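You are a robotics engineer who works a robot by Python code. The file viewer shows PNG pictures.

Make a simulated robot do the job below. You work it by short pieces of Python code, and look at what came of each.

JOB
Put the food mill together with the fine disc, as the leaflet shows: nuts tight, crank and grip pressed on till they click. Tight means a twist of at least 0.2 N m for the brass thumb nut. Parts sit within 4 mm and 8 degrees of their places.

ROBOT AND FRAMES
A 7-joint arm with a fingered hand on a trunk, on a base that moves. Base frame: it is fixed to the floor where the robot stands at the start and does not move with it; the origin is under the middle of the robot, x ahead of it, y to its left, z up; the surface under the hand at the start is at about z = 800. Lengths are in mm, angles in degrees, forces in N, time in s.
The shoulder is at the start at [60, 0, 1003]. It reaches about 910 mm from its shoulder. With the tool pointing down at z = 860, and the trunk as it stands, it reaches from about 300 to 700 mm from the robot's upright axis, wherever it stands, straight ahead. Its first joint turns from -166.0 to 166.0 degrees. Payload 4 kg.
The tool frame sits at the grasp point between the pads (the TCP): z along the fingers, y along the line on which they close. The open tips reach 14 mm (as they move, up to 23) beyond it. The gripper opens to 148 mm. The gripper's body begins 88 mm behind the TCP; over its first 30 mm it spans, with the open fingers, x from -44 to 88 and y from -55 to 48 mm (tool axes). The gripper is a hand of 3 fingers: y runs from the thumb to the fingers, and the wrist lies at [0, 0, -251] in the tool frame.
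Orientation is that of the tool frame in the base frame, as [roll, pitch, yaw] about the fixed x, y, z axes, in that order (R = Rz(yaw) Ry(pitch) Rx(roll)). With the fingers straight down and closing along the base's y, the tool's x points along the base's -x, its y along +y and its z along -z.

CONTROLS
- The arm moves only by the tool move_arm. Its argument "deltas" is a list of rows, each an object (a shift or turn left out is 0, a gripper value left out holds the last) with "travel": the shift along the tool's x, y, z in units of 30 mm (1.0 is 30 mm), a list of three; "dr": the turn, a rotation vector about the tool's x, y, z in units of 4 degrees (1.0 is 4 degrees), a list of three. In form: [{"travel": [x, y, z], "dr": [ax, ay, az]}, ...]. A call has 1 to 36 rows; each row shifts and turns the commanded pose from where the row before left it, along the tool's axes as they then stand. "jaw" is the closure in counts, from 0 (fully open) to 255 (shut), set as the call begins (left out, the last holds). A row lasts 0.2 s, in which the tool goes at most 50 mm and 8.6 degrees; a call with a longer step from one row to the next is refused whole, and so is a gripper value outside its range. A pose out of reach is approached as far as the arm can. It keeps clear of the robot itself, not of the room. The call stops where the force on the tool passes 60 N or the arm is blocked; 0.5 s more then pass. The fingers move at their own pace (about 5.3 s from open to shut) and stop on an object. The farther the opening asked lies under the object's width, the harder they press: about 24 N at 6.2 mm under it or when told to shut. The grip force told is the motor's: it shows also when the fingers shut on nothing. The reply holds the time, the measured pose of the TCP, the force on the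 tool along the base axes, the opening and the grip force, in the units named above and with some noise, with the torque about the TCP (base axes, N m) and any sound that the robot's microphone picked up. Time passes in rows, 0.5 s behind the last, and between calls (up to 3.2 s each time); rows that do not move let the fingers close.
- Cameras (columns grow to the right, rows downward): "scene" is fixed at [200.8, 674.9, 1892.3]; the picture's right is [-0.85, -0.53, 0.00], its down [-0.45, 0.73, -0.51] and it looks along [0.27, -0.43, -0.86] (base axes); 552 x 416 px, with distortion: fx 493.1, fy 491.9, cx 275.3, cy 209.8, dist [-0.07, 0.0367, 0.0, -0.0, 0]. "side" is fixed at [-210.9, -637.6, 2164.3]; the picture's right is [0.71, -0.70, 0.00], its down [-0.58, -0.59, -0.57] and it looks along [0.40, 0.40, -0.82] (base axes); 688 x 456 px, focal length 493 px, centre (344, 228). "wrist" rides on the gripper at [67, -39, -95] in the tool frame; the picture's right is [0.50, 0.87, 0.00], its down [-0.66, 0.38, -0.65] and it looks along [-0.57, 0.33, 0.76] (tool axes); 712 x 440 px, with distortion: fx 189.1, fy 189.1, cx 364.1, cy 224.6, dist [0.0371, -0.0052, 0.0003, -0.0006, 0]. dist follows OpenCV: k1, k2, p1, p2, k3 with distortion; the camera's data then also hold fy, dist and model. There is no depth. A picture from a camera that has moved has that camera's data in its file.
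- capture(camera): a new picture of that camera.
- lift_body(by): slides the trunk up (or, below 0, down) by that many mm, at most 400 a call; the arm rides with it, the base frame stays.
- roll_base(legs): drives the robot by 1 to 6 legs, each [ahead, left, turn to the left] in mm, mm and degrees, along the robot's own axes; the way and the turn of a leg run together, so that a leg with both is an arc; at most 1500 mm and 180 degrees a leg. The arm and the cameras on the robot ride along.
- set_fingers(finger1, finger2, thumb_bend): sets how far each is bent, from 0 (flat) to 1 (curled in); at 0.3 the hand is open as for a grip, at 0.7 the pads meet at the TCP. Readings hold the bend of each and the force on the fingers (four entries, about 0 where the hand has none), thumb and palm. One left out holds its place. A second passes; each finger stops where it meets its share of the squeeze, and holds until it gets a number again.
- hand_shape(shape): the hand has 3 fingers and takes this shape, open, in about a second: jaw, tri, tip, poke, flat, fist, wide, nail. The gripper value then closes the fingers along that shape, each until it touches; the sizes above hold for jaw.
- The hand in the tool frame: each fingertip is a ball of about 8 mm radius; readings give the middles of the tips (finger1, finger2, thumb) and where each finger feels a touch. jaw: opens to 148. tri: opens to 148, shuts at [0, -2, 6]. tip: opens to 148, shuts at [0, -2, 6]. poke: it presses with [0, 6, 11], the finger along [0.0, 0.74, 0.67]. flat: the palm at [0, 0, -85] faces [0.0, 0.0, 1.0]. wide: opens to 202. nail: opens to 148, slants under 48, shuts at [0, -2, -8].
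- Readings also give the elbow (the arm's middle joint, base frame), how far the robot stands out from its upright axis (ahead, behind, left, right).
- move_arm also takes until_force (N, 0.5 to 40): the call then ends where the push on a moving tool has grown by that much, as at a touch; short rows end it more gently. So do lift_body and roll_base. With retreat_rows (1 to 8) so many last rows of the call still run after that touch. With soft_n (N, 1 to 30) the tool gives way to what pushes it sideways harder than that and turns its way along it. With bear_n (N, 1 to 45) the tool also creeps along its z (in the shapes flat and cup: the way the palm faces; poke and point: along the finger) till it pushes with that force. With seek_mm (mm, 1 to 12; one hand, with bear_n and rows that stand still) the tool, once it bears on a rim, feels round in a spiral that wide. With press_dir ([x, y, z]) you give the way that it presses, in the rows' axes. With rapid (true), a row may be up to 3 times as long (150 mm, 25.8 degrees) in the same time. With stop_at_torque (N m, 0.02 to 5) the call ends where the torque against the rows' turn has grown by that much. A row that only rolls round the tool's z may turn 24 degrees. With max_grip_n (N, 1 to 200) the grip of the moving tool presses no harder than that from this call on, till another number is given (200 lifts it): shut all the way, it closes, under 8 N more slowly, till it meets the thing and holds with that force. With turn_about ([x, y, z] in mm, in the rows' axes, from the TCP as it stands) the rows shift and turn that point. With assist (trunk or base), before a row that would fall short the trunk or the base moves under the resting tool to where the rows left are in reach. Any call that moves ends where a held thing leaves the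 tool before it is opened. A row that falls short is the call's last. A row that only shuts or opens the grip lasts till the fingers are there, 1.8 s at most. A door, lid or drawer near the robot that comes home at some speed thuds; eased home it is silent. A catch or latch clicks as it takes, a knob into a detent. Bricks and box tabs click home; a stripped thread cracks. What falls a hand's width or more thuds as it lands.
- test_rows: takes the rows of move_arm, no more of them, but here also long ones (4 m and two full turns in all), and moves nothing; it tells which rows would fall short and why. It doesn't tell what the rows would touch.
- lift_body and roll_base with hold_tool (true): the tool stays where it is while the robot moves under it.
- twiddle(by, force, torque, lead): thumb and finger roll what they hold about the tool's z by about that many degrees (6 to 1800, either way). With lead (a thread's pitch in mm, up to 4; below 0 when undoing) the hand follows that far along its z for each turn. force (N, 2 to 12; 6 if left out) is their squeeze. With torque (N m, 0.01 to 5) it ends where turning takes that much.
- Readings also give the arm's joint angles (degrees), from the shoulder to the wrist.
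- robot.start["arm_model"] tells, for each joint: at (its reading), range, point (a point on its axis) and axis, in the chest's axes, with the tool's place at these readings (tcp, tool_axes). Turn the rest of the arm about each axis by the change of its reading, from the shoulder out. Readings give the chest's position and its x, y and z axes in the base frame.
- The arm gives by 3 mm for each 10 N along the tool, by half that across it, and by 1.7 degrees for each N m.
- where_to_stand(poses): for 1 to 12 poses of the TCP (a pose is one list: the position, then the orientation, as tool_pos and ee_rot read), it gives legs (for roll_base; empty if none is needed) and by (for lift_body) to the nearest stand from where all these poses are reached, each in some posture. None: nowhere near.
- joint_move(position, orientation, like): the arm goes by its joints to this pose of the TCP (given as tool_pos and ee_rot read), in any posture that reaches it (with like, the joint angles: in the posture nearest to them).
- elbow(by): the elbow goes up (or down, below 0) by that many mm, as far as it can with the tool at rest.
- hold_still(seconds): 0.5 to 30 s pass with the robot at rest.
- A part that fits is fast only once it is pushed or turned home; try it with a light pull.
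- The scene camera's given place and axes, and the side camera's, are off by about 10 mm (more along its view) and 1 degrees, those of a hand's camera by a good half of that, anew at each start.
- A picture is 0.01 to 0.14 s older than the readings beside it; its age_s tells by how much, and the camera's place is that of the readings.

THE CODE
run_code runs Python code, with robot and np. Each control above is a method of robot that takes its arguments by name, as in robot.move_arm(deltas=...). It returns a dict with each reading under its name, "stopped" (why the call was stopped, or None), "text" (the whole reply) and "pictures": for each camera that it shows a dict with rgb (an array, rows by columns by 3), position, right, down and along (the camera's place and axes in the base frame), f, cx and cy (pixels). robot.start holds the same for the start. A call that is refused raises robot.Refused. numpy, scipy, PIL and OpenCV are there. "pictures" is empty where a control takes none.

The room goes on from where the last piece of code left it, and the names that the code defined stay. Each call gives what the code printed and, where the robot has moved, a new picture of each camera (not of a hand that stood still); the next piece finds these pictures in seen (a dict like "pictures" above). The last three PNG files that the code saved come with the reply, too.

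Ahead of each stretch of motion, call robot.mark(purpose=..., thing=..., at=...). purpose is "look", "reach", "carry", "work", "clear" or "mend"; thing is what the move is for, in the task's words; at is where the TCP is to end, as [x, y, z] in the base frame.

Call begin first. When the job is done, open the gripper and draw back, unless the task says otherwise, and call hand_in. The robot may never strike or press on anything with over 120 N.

Request:
begin()

```text
The code runs in /workdir/runs/start0.
clock: 0.0
tool_pos: [466.8, -31.5, 1195.0]
ee_rot: [180.0, -0.1, -180.0]
ft_force: [-0.7, -0.2, -0.8]
ft_torque: [-0.03, 0.0, 0.03]
opening: 147.8
grasp_force: 0.1
shape: jaw
bend: [0.3, 0.3, 0.3]
finger forces: [0.0, 0.0, 0.0, 0.1, 0.1, 0.0]
fingertips: [[71.1, 41.4, 6.0], [-71.3, 40.6, 5.7], [-0.5, -81.5, 6.4]]
joint angles: [-10.3, 12.6, -19.7, 62.6, 4.4, 105.5, -97.8]
elbow: [167.5, 7.1, 1323.6]
trunk travel left (down, up): [-438.0, 152.0]
robot x, y, heading: [1.3, 1.9, 0.0]
stands out: [549.0, 285.0, 323.0, 261.0]
chest position: [-0.1, 0.3, 1001.6]
chest axes: [[1.0, 0.0, 0.0], [0.0, 1.0, -0.0001], [0.0, 0.0001, 1.0]]
at 0 s; pictures: scene, wrist, side
```

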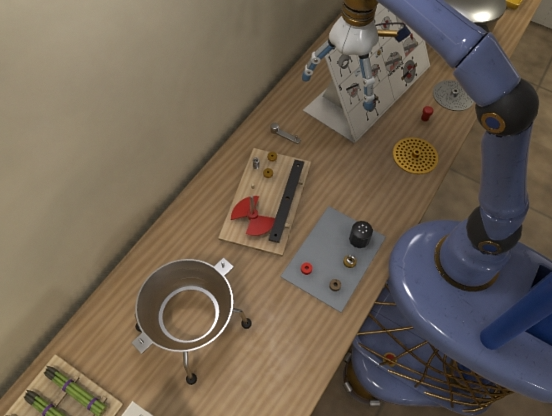

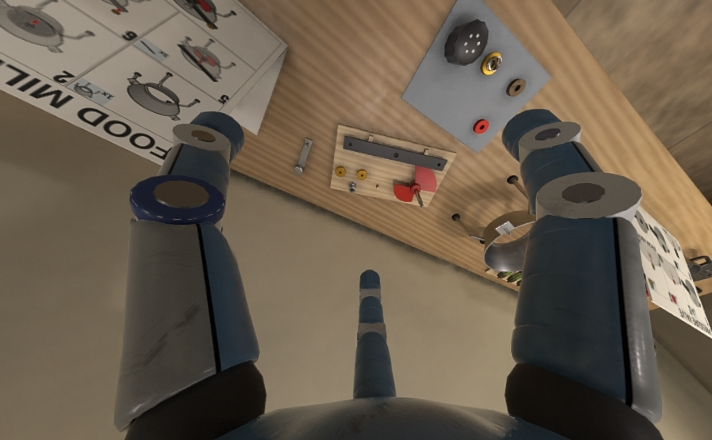

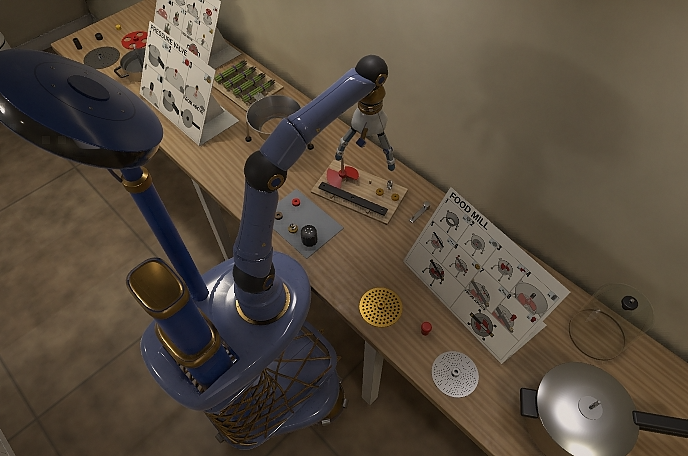

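```python
from PIL import Image
import cv2, json
print(robot.start.keys())
print({k:v for k,v in robot.start.items() if k not in ('pictures','text')})
P=robot.start['pictures']
for k,v in P.items():
    print(k,{a:b for a,b in v.items() if a!='rgb'})
def crop(pic,box,s,name):
    im=Image.fromarray(pic['rgb'] if isinstance(pic,dict) else pic).crop(box)
    im=im.resize((int(im.width*s),int(im.height*s)),Image.LANCZOS); im.save(name)
crop(P['side'],(395,175,580,370),6,'a.png')
crop(P['scene'],(200,110,400,320),5,'b.png')
crop(P['wrist'],(0,0,300,180),4,'c.png')
```

```text
dict_keys(['stopped', 'text', 'clock', 'tool_pos', 'ee_rot', 'ft_force', 'ft_torque', 'opening', 'grasp_force', 'shape', 'bend', 'finger forces', 'fingertips', 'joint angles', 'elbow', 'trunk travel left (down, up)', 'robot x, y, heading', 'stands out', 'chest position', 'chest axes', 'pictures', 'arm_model'])
{'stopped': None, 'clock': 0.0, 'tool_pos': [466.8, -31.5, 1195.0], 'ee_rot': [180.0, -0.1, -180.0], 'ft_force': [-0.7, -0.2, -0.8], 'ft_torque': [-0.03, 0.0, 0.03], 'opening': 147.8, 'grasp_force': 0.1, 'shape': 'jaw', 'bend': [0.3, 0.3, 0.3], 'finger forces': [0.0, 0.0, 0.0, 0.1, 0.1, 0.0], 'fingertips': [[71.1, 41.4, 6.0], [-71.3, 40.6, 5.7], [-0.5, -81.5, 6.4]], 'joint angles': [-10.3, 12.6, -19.7, 62.6, 4.4, 105.5, -97.8], 'elbow': [167.5, 7.1, 1323.6], 'trunk travel left (down, up)': [-438.0, 152.0], 'robot x, y, heading': [1.3, 1.9, 0.0], 'stands out': [549.0, 285.0, 323.0, 261.0], 'chest position': [-0.1, 0.3, 1001.6], 'chest axes': [[1.0, 0.0, 0.0], [0.0, 1.0, -0.0001], [0.0, 0.0001, 1.0]], 'arm_model': {'at': [-10.33, 12.56, -19.73, 62.56, 4.35, 105.54, -97.82], 'range': [[-164.0, 164.0], [-84.0, 118.0], [-147.0, 147.0], [2.0, 147.0], [-164.0, 164.0], [-115.0, 115.0], [-172.0, 172.0]],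 'point': [[60.0, -0.1, -161.7], [60.0, -0.1, 0.2], [81.6, 3.9, 98.8], [167.2, 6.9, 321.3], [256.7, -2.5, 384.1], [466.6, -31.2, 443.1], [466.6, -31.2, 373.1]], 'axis': [[0.0, 0.0001, -1.0], [-0.1794, 0.9838, 0.0001], [0.2139, 0.039, 0.9761], [0.1553, 0.9851, -0.0733], [0.9545, -0.1305, 0.2682], [0.1355, 0.9908, -0.0002], [0.0002, -0.0003, -1.0]], 'slides': [False, False, False, False, False, False, False], 'tcp': [466.6, -31.2, 192.4], 'tool_axes': [[-1.0, -0.0005, -0.0002], [-0.0005, 1.0, -0.0003], [0.0002, -0.0003, -1.0]]}}
scene {'position': array([ 200.8,  674.9, 1892.3]), 'right': array([-0.8494, -0.5278,  0.    ]), 'down': array([-0.4543,  0.7312, -0.5089]), 'along': array([ 0.2686, -0.4322, -0.8608]), 'f': 493.1, 'cx': 275.3, 'cy': 209.8, 'fy': 491.9, 'dist': array([-0.07  ,  0.0367,  0.    , -0.    ,  0.    ]), 'model': 'radial', 'age_s': 0.066}
wrist {'position': array([ 399.3,  -70.4, 1289.9]), 'right': array([-4.997e-01,  8.663e-01, -4.000e-04]), 'down': array([0.6547, 0.3779, 0.6547]), 'along': array([ 0.5673,  0.3268, -0.7559]), 'f': 189.1, 'cx': 364.1, 'cy': 224.6, 'fy': 189.1, 'dist': array([ 0.0371, -0.0052,  0.0003, -0.0006,  0.    ]), 'model': 'radial', 'age_s': 0.041}
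side {'position': array([-210.9, -637.6, 2164.3]), 'right': array([ 0.7115, -0.7027,  0.    ]), 'down': array([-0.5782, -0.5855, -0.5682]), 'along': array([ 0.3993,  0.4043, -0.8229]), 'f': 493.0, 'cx': 344.0, 'cy': 228.0, 'age_s': 0.066}
at 0 s; pictures: a.png, b.png, c.png
```

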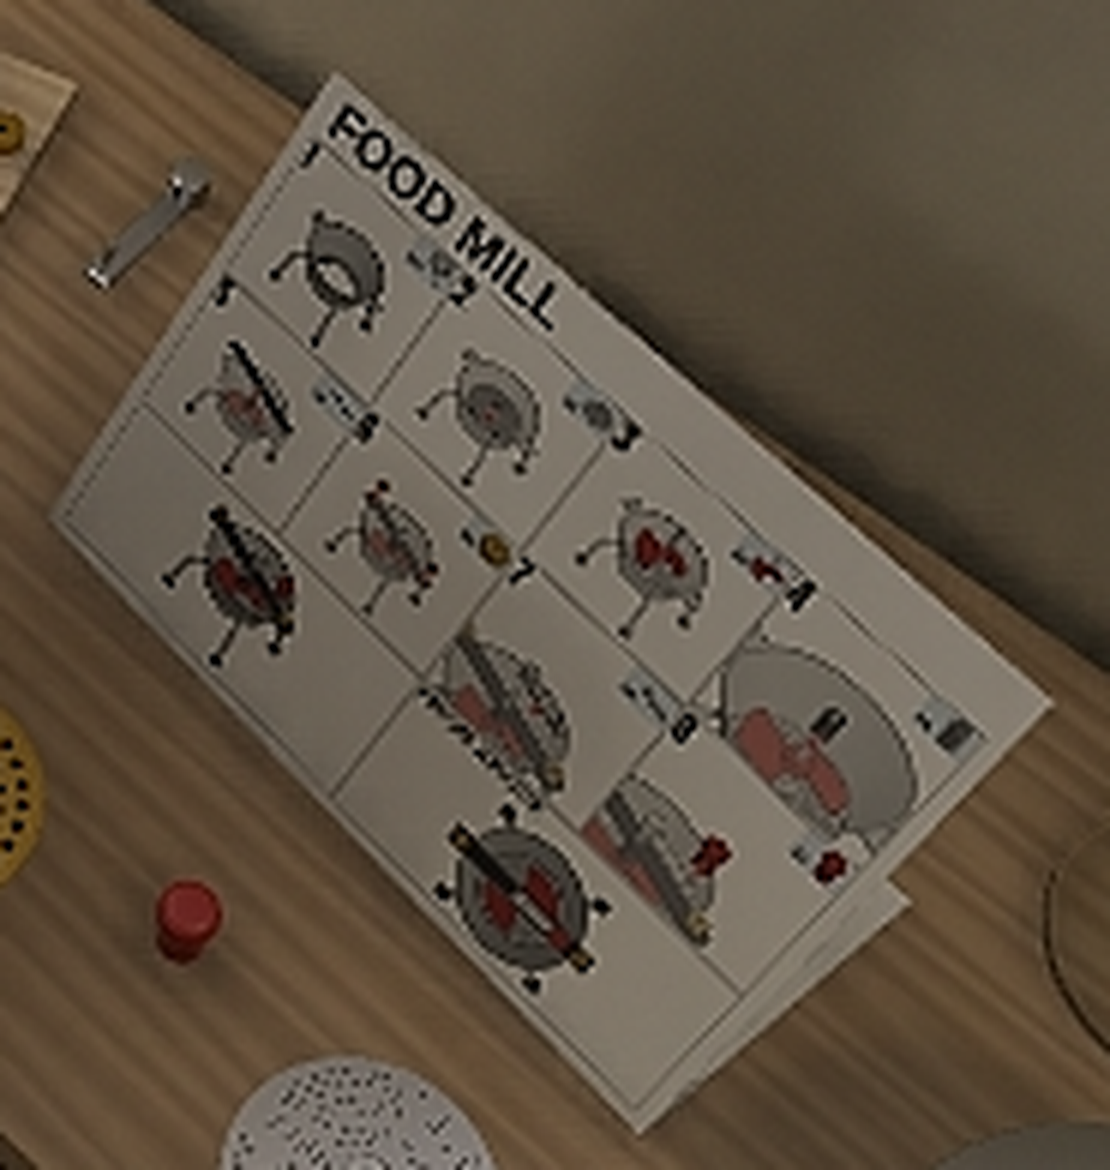

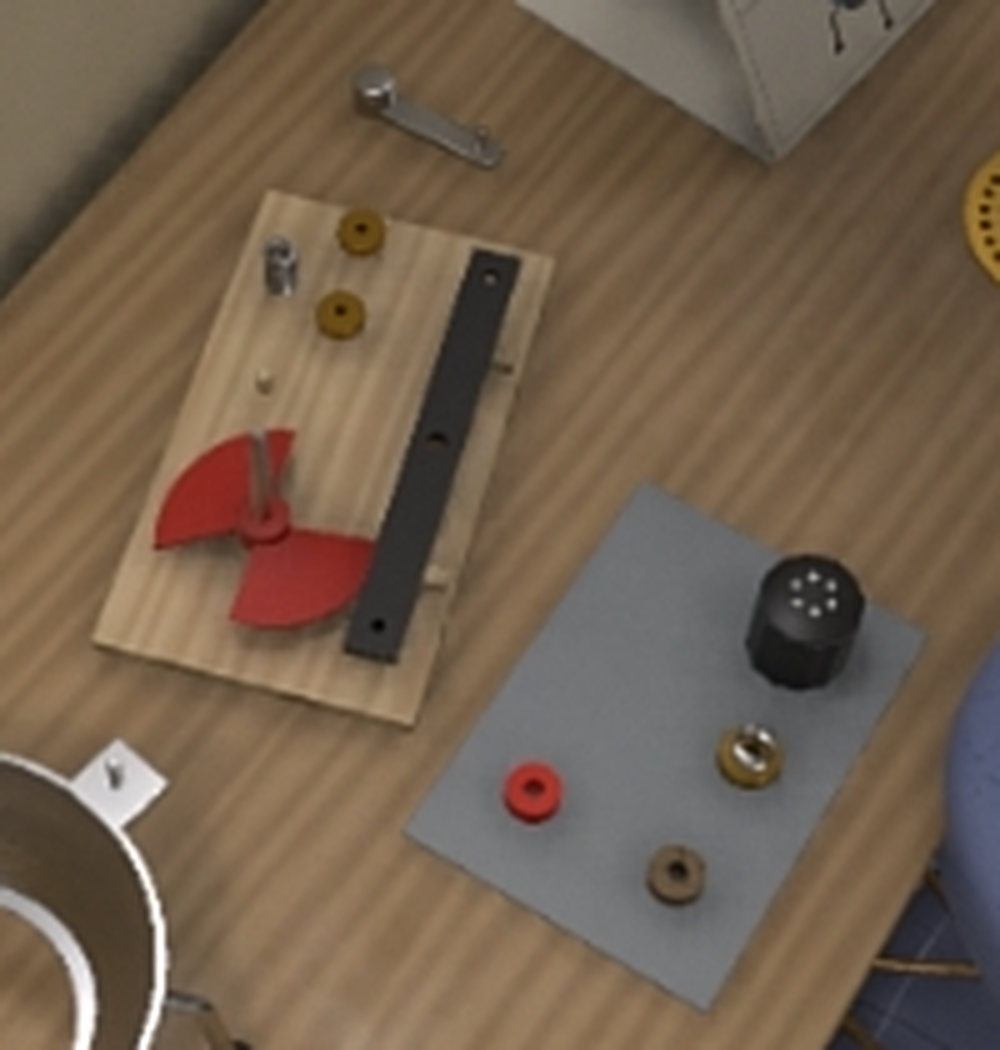

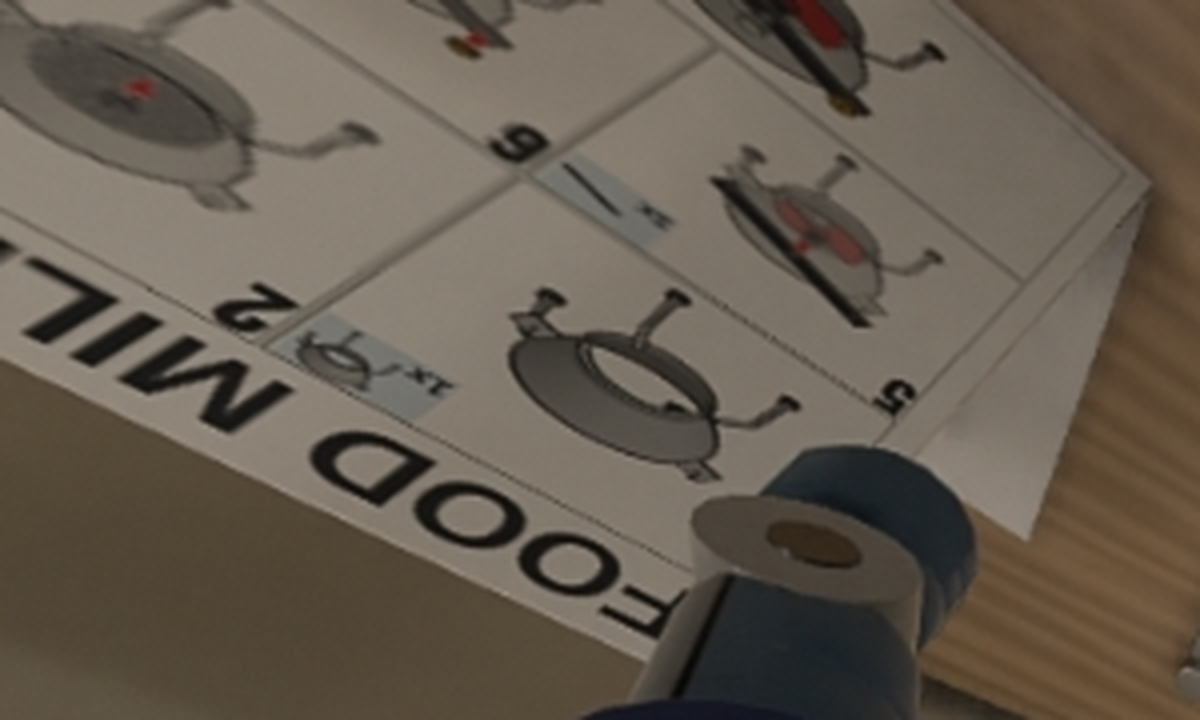

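```python
from scipy.spatial.transform import Rotation as Rot
np.set_printoptions(precision=2,suppress=True,linewidth=150)
def KD(p):
    K=np.array([[p['f'],0,p['cx']],[0,p.get('fy',p['f']),p['cy']],[0,0,1.]])
    return K,np.array(p.get('dist',np.zeros(5)),float)
def RC(p): return np.array([p['right'],p['down'],p['along']],float)
def proj(p,X):
    X=np.atleast_2d(np.array(X,float)); K,D=KD(p)
    Y=(X-p['position'])@RC(p).T
    x=Y[:,0]/Y[:,2]; y=Y[:,1]/Y[:,2]; r2=x*x+y*y
    k=1+D[0]*r2+D[1]*r2*r2+D[4]*r2**3
    xd=x*k+2*D[2]*x*y+D[3]*(r2+2*x*x); yd=y*k+D[2]*(r2+2*y*y)+2*D[3]*x*y
    o=np.stack([K[0,0]*xd+K[0,2],K[1,1]*yd+K[1,2]],1)
    o[(Y[:,2]<=0)|(r2>7)]=-1e4
    return o
def ray(p,uv):
    K,D=KD(p)
    n=cv2.undistortPointsIter(np.array([[uv]],float),K,D,None,None,(3,100,1e-9))[0,0]
    d=RC(p).T@np.array([n[0],n[1],1]); return d/np.linalg.norm(d)
def onz(p,uv,z):
    d=ray(p,uv); return p['position']+d*(z-p['position'][2])/d[2]
def tri(obs):
    A=np.zeros((3,3));b=np.zeros(3)
    for p,uv in obs:
        d=ray(p,uv);M=np.eye(3)-np.outer(d,d);A+=M;b+=M@p['position']
    X=np.linalg.solve(A,b)
    return X,[ (proj(p,X)[0]-uv).round(1) for p,uv in obs]
def avg(cam,n=8):
    ims=[]
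    for i in range(n):
        r=robot.capture(camera=cam); p=r['pictures'][cam]; ims.append(p['rgb'].astype(float))
    p=dict(p); p['rgb']=np.clip(np.mean(ims,0)+.5,0,255).astype(np.uint8); return p
from PIL import ImageDraw
def view(pic,box,s,name,gamma=1.0,grid=10,pts=None):
    a=pic['rgb']
    if gamma!=1: a=(255*(a/255.)**gamma).astype(np.uint8)
    im=Image.fromarray(a).crop(box); im=im.resize((int(im.width*s),int(im.height*s)),Image.BICUBIC)
    d=ImageDraw.Draw(im)
    if grid:
        for u in range((box[0]//grid+1)*grid,box[2],grid):
            x=(u-box[0]+.5)*s; d.line([x,0,x,8],fill='yellow'); d.text((x+2,8),str(u),fill='yellow')
        for v in range((box[1]//grid+1)*grid,box[3],grid):
            y=(v-box[1]+.5)*s; d.line([0,y,8,y],fill='yellow'); d.text((10,y-5),str(v),fill='yellow')
    if pts is not None:
        for u,v in pts:
            x=(u-box[0]+.5)*s;y=(v-box[1]+.5)*s; d.ellipse([x-1.2,y-1.2,x+1.2,y+1.2],fill='lime')
    im.save(name); return im
def plane(p,o,ex,ey,w,h,s=2):
    u,v=np.meshgrid(np.arange(int(w*s))/s,np.arange(int(h*s))/s)
    X=np.array(o,float)+u.reshape(-1,1)*np.array(ex)+v.reshape(-1,1)*np.array(ey)
    uv=proj(p,X).reshape(u.shape+(2,)).astype(np.float32)
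    return cv2.remap(p['rgb'],uv[...,0],uv[...,1],cv2.INTER_CUBIC)
S0=avg('scene');D0=avg('side');W0=avg('wrist')
print(robot.capture(camera='scene')['text'])
src=np.float32([[395+337/6,175+72/6],[395+1055/6,175+703/6],[395+638/6,175+1135/6],[395+48/6,175+515/6]])-.5
H=cv2.getPerspectiveTransform(src,np.float32([[0,0],[1400,0],[1400,1000],[0,1000]]))
Image.fromarray(np.clip(cv2.warpPerspective(D0['rgb'],H,(1400,1000),flags=cv2.INTER_CUBIC)*1.7,0,255).astype(np.uint8)).save('a.png')
view(D0,(40,0,320,180),5,'b.png',0.7,20)
view(D0,(345,275,495,410),8,'c.png',0.7)
```

```text
taken
at 0 s; pictures: a.png, b.png, c.png
```

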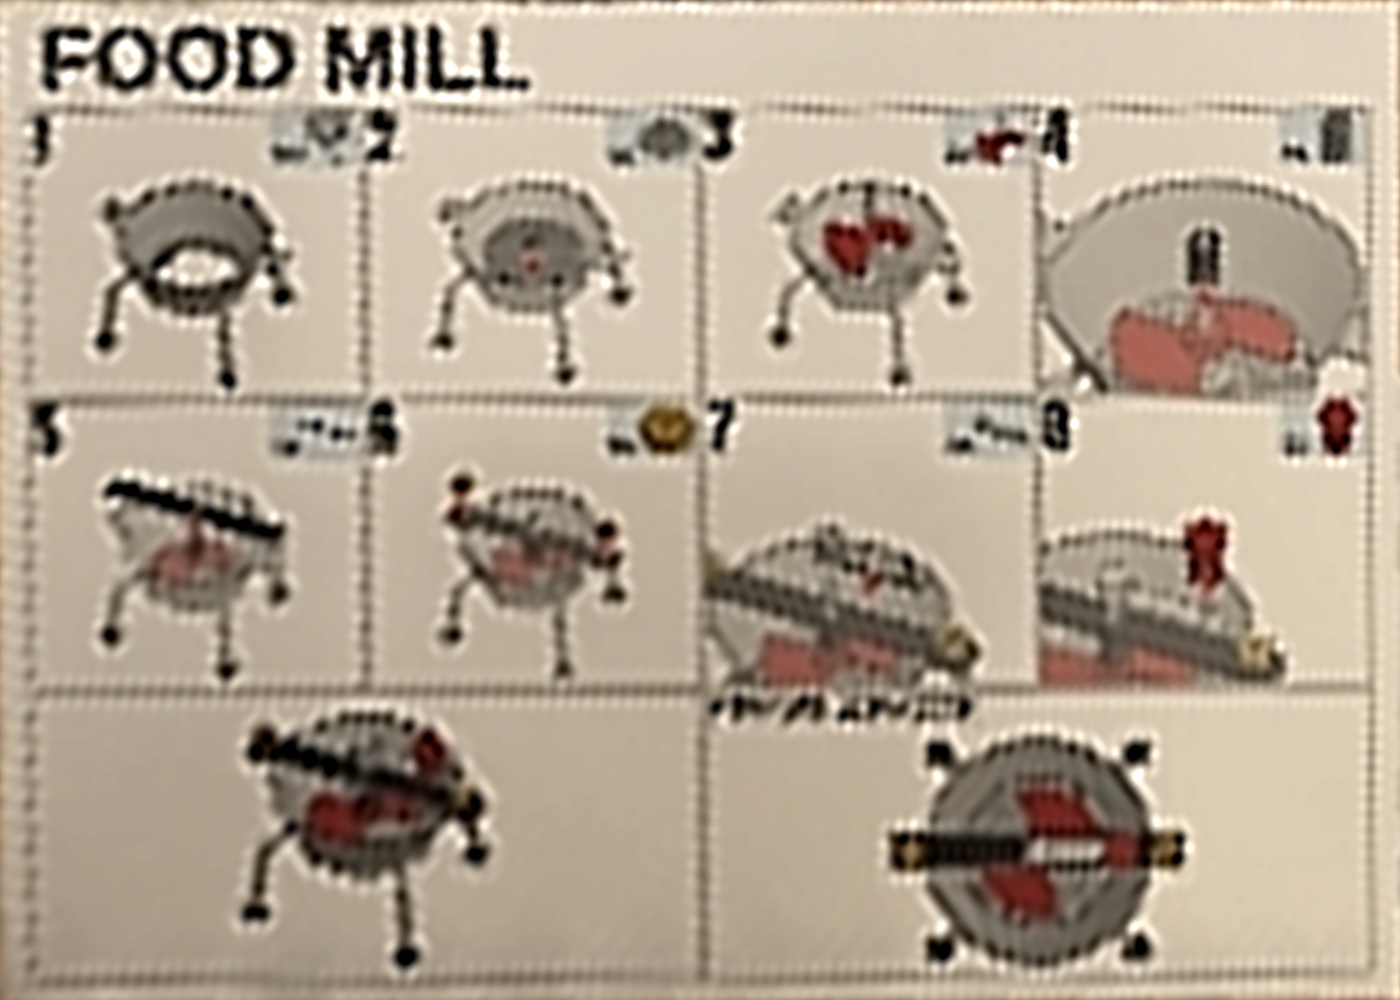

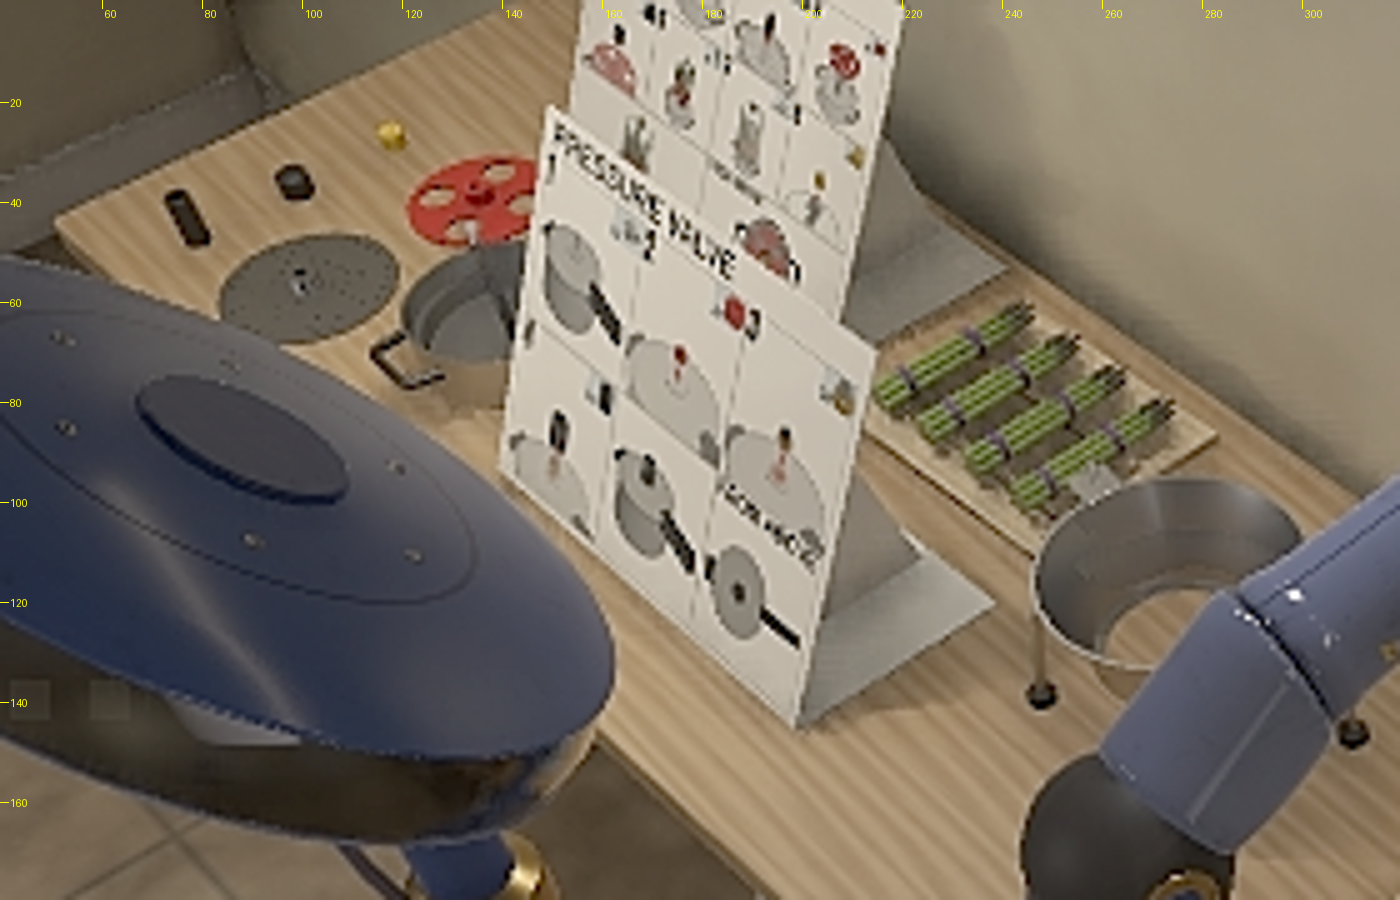

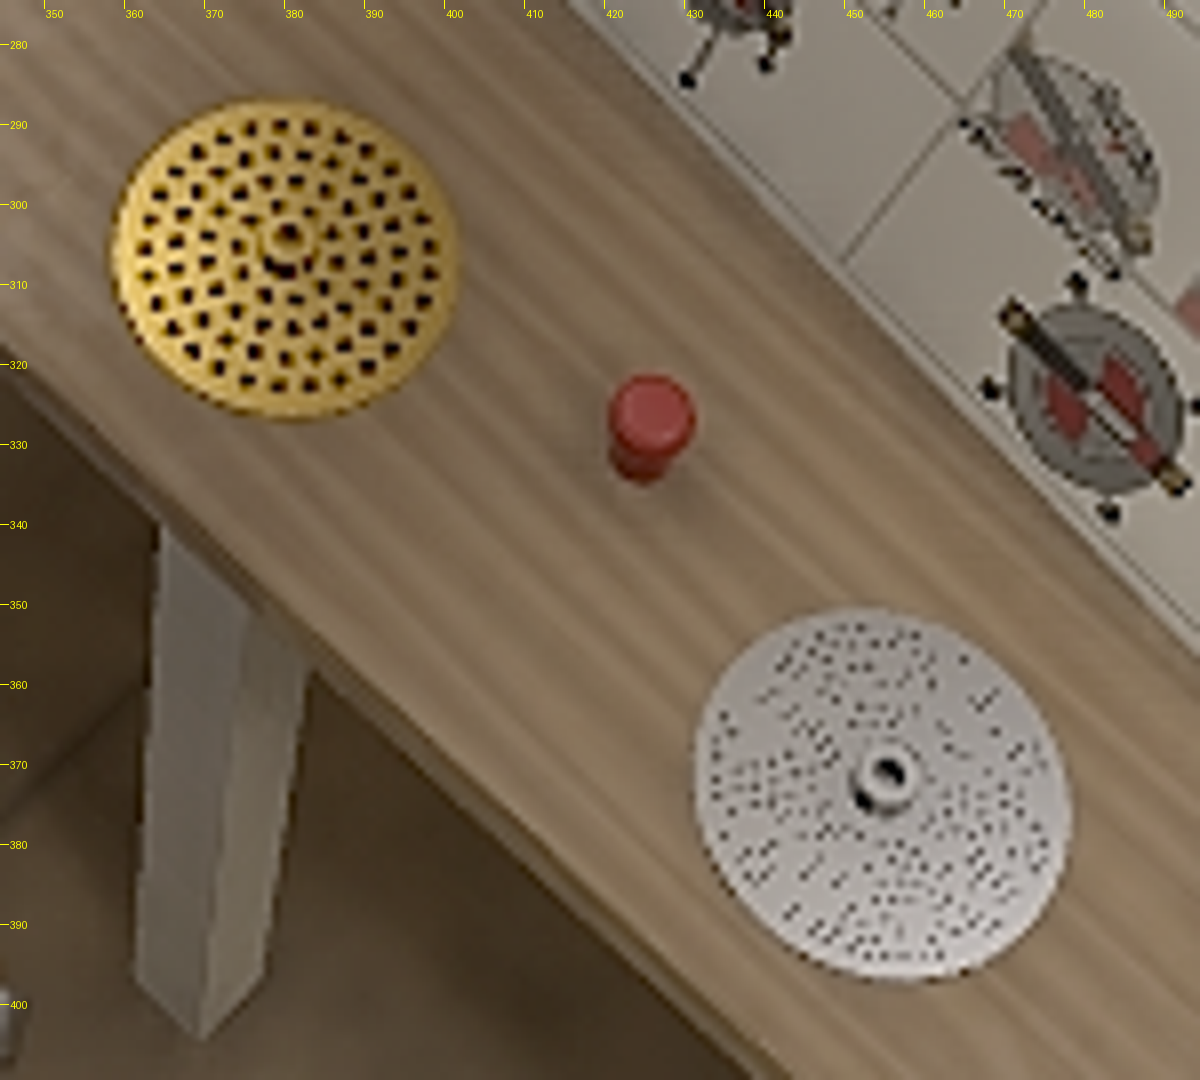

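```python
def top(p,z,x0,x1,y0,y1,s=2,name=None,gamma=.8,g=50,pts=None):
    # picture: up = +x, left = +y
    a=plane(p,[x1,y1,z],[0,-1,0],[-1,0,0],y1-y0,x1-x0,s)
    a=(255*(a/255.)**gamma).astype(np.uint8)
    im=Image.fromarray(a); d=ImageDraw.Draw(im)
    for y in np.arange(np.ceil(y0/g)*g,y1,g):
        u=(y1-y)*s; d.line([u,0,u,8],fill='yellow'); d.text((u+2,8),'%d'%y,fill='yellow')
        for x in np.arange(np.ceil(x0/g)*g,x1,g):
            v=(x1-x)*s; d.line([u-2,v,u+2,v],fill='cyan'); d.line([u,v-2,u,v+2],fill='cyan')
    for x in np.arange(np.ceil(x0/g)*g,x1,g):
        v=(x1-x)*s; d.line([0,v,8,v],fill='yellow'); d.text((10,v-5),'%d'%x,fill='yellow')
    if pts is not None:
        for q in pts:
            u=(y1-q[1])*s;v=(x1-q[0])*s; d.ellipse([u-1.2,v-1.2,u+1.2,v+1.2],fill='lime')
    if name: im.save(name)
    return im
top(S0,800,150,800,-650,650,1.15,'a.png');top(D0,800,150,800,-650,650,1.15,'b.png');top(W0,800,150,800,-650,650,1.15,'c.png')
```

```text
at 0 s; pictures: a.png, b.png, c.png
```

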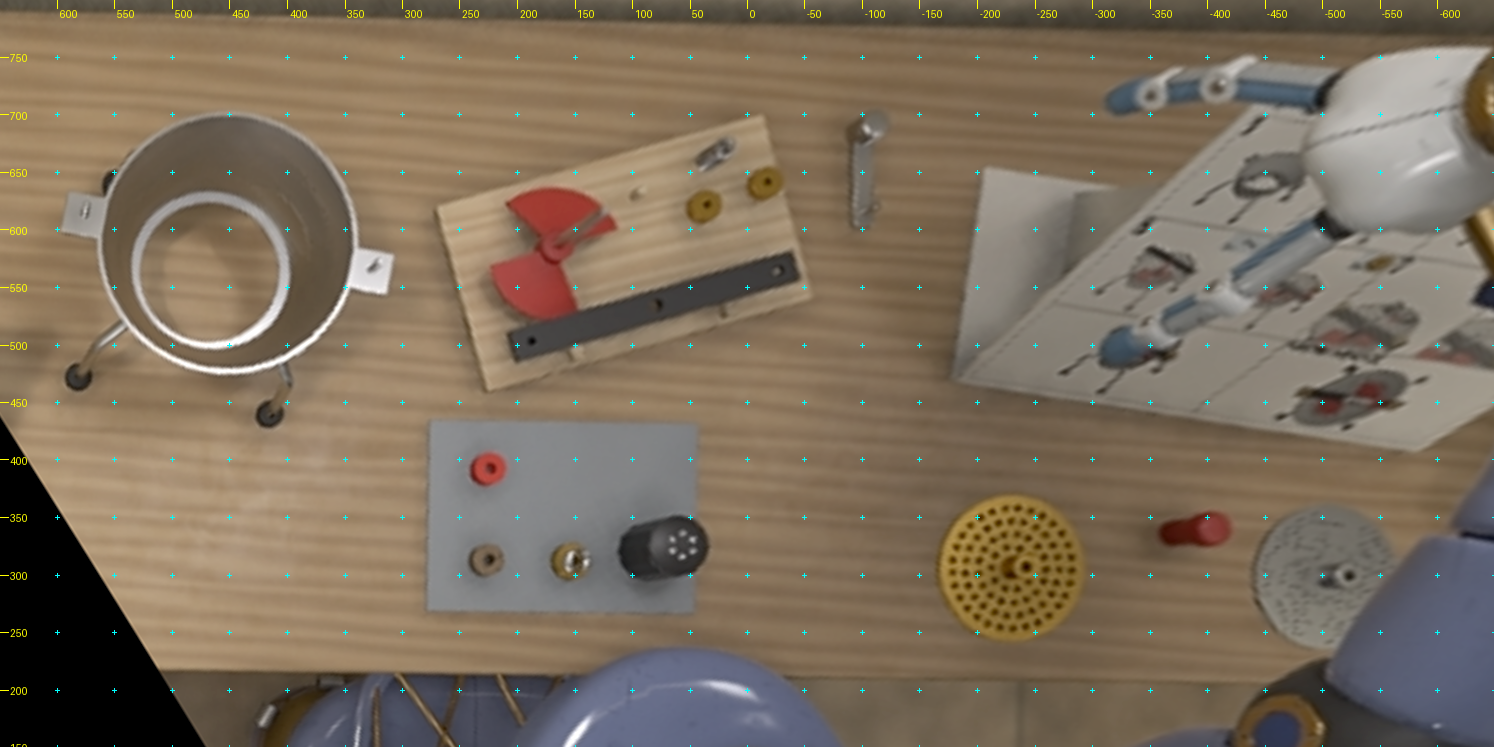

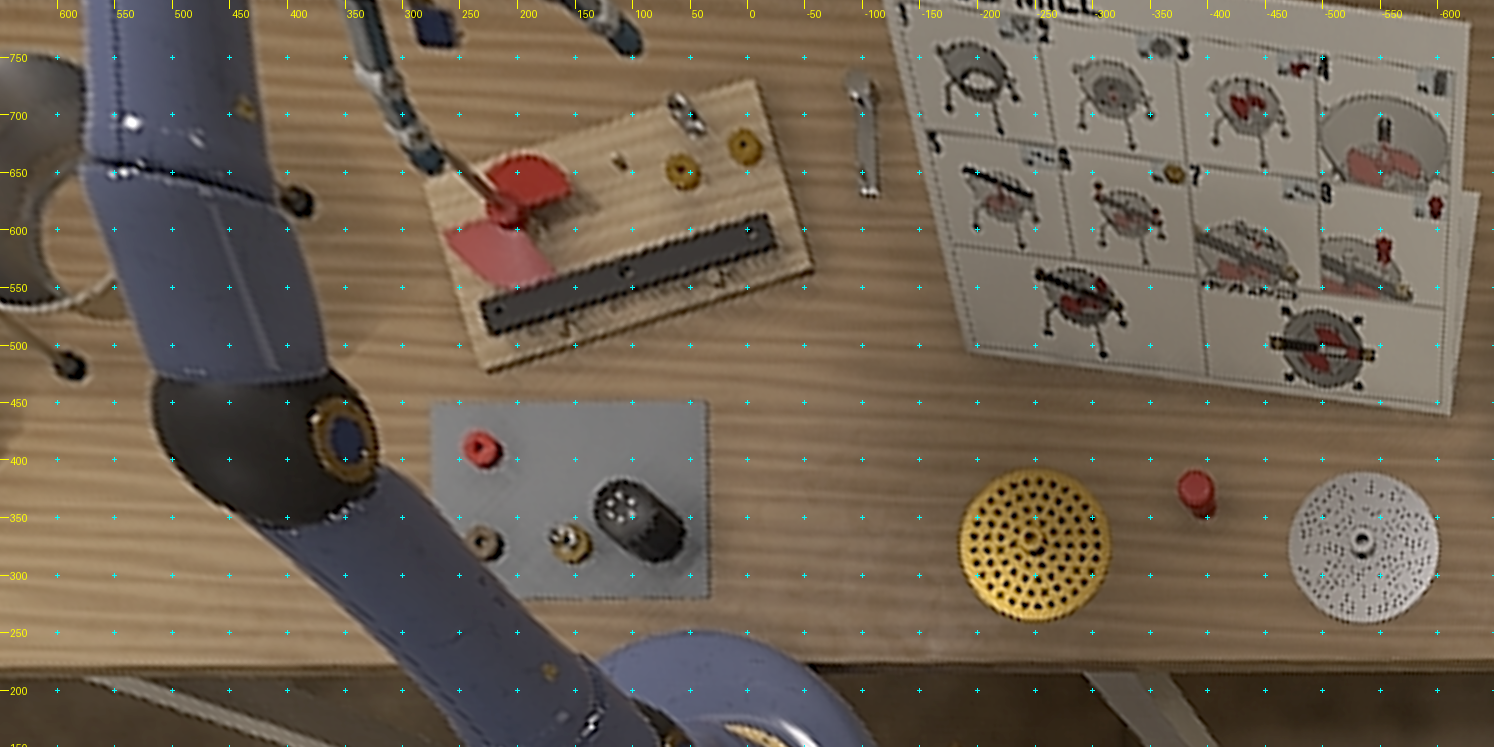

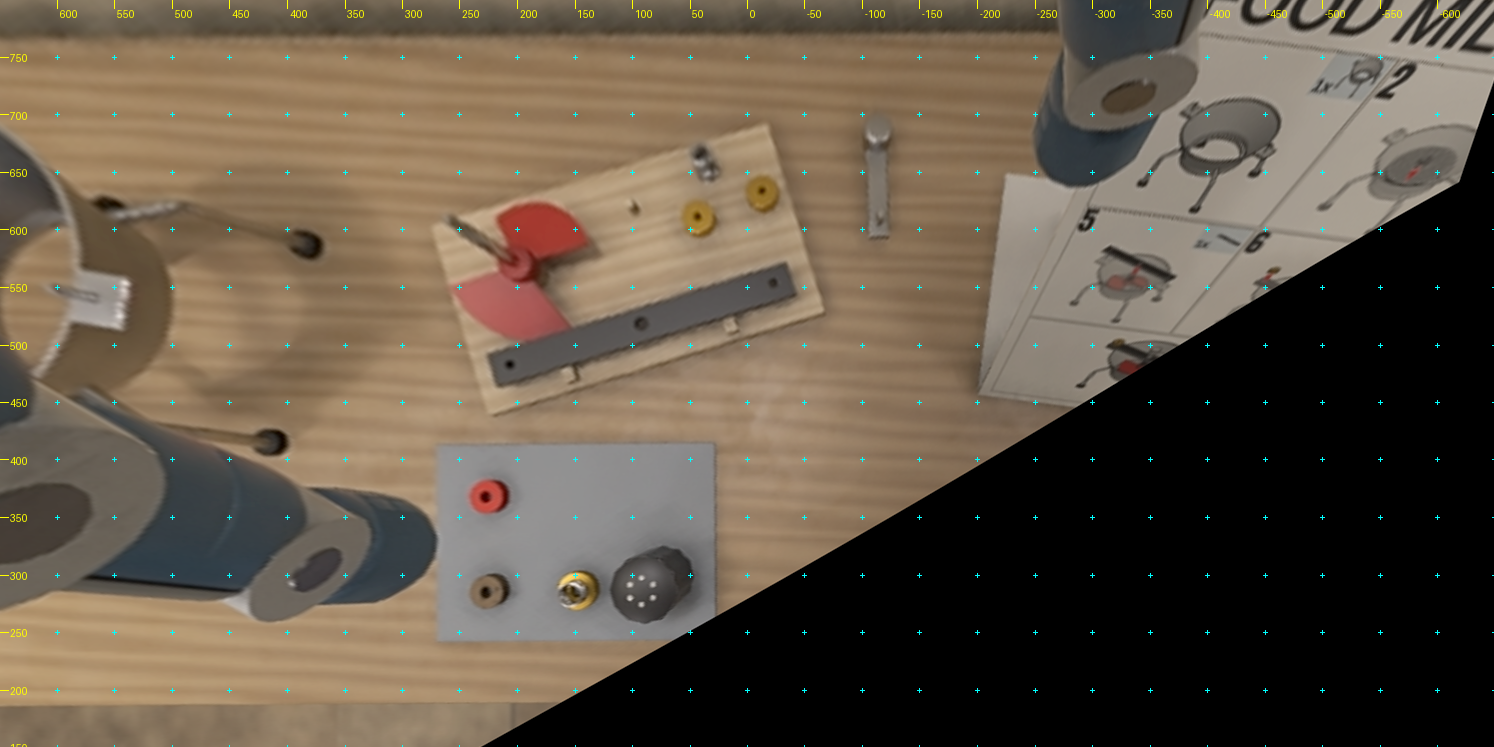

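```python
view(W0,(280,110,470,230),7.5,'a.png',0.8)
view(S0,(120,245,270,395),8,'b.png',0.8)
view(D0,(265,150,440,265),8,'c.png',0.8)
```

```text
at 0 s; pictures: a.png, b.png, c.png
```

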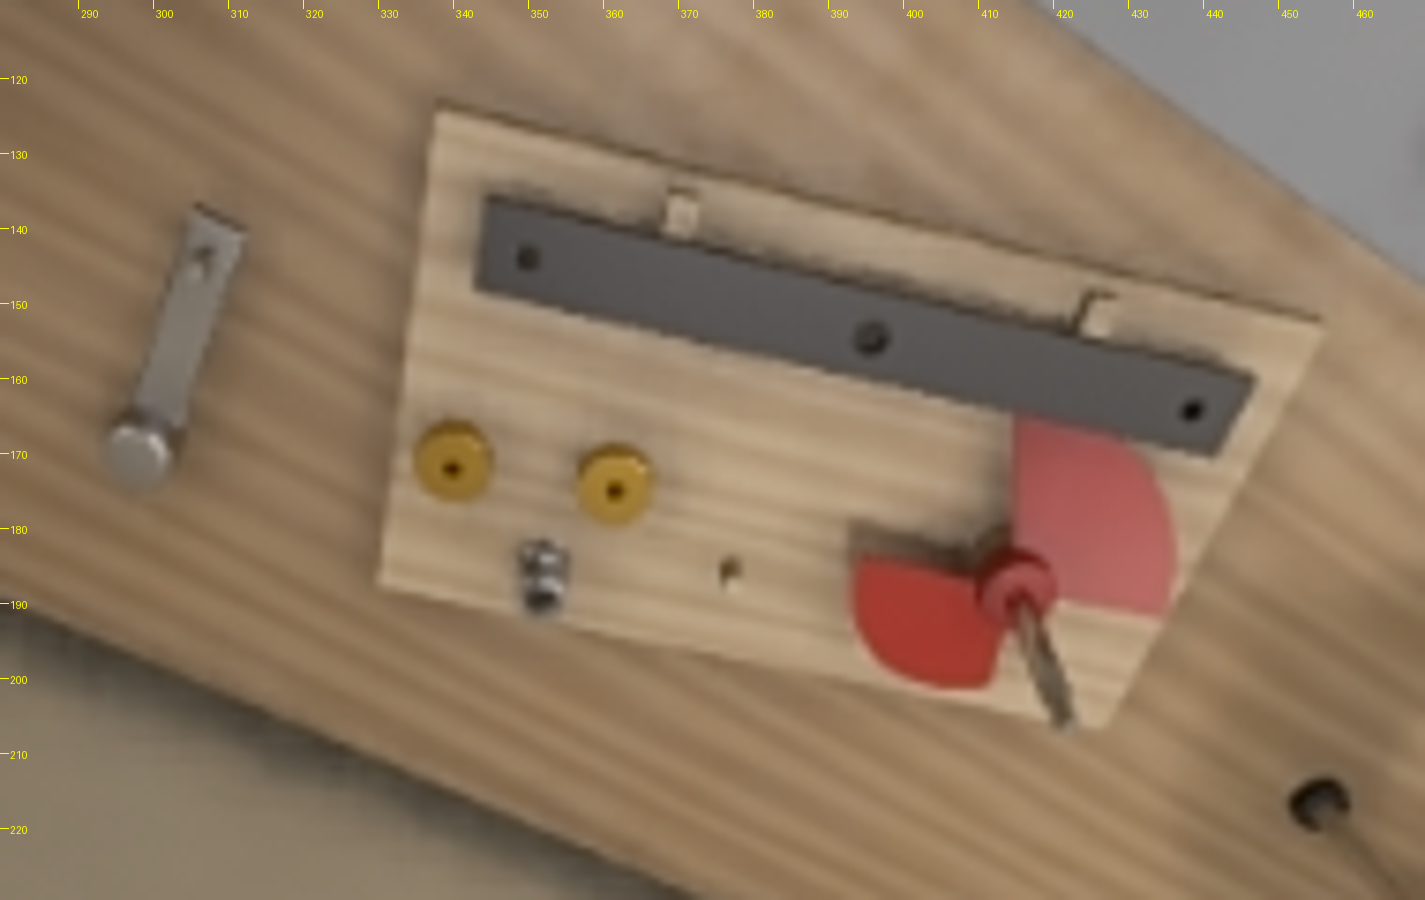

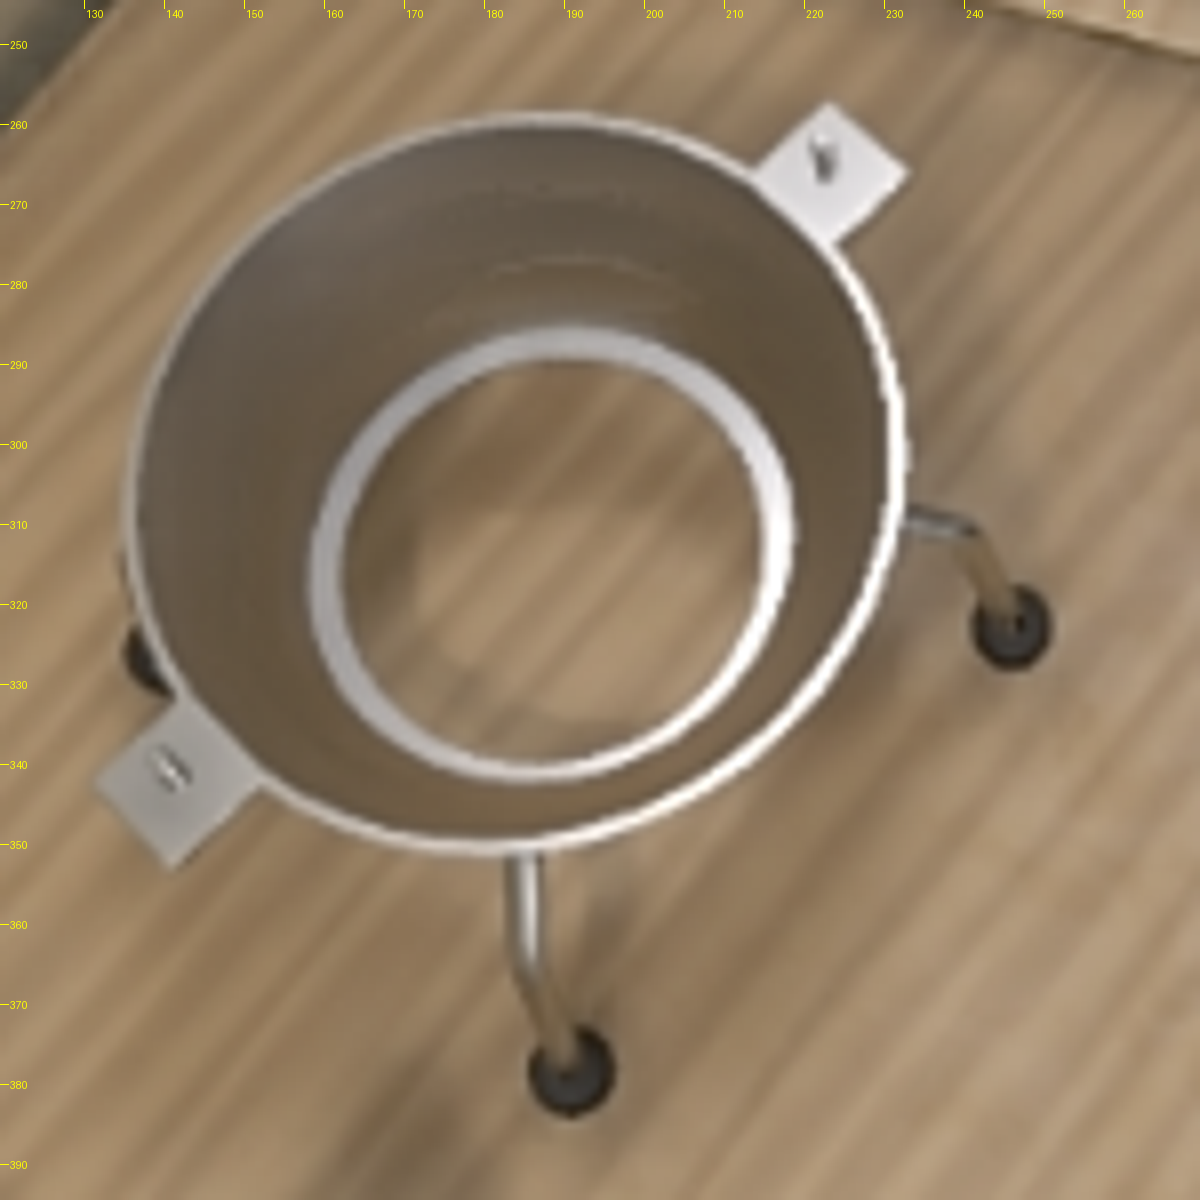

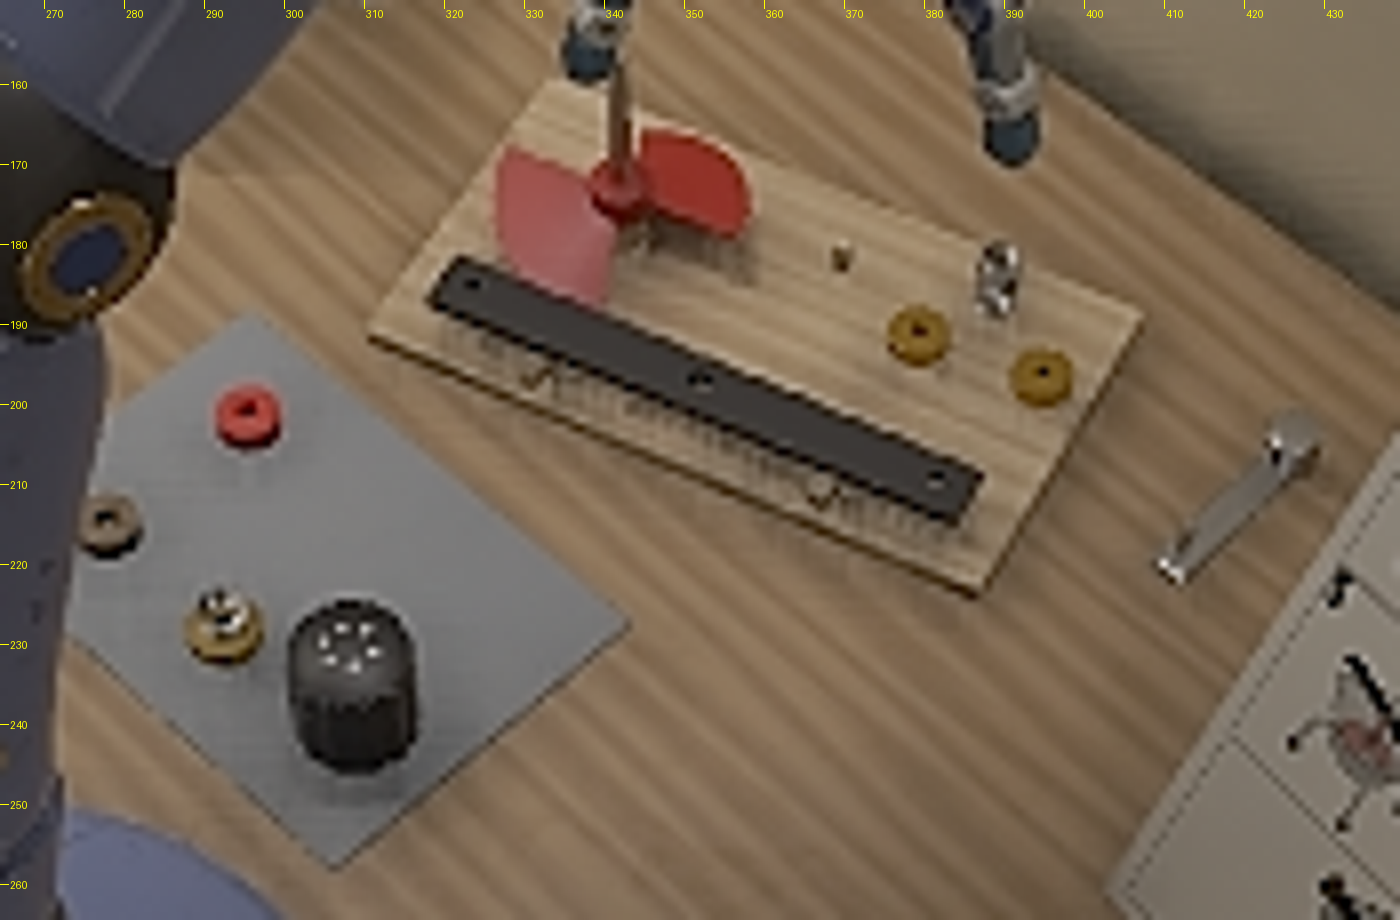

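```python
view(S0,(210,110,400,320),6,'a.png',0.8)
view(S0,(290,0,490,180),6,'b.png',0.8)
view(W0,(390,0,570,290),4.5,'c.png',0.8)
```

```text
at 0 s; pictures: a.png, b.png, c.png
```

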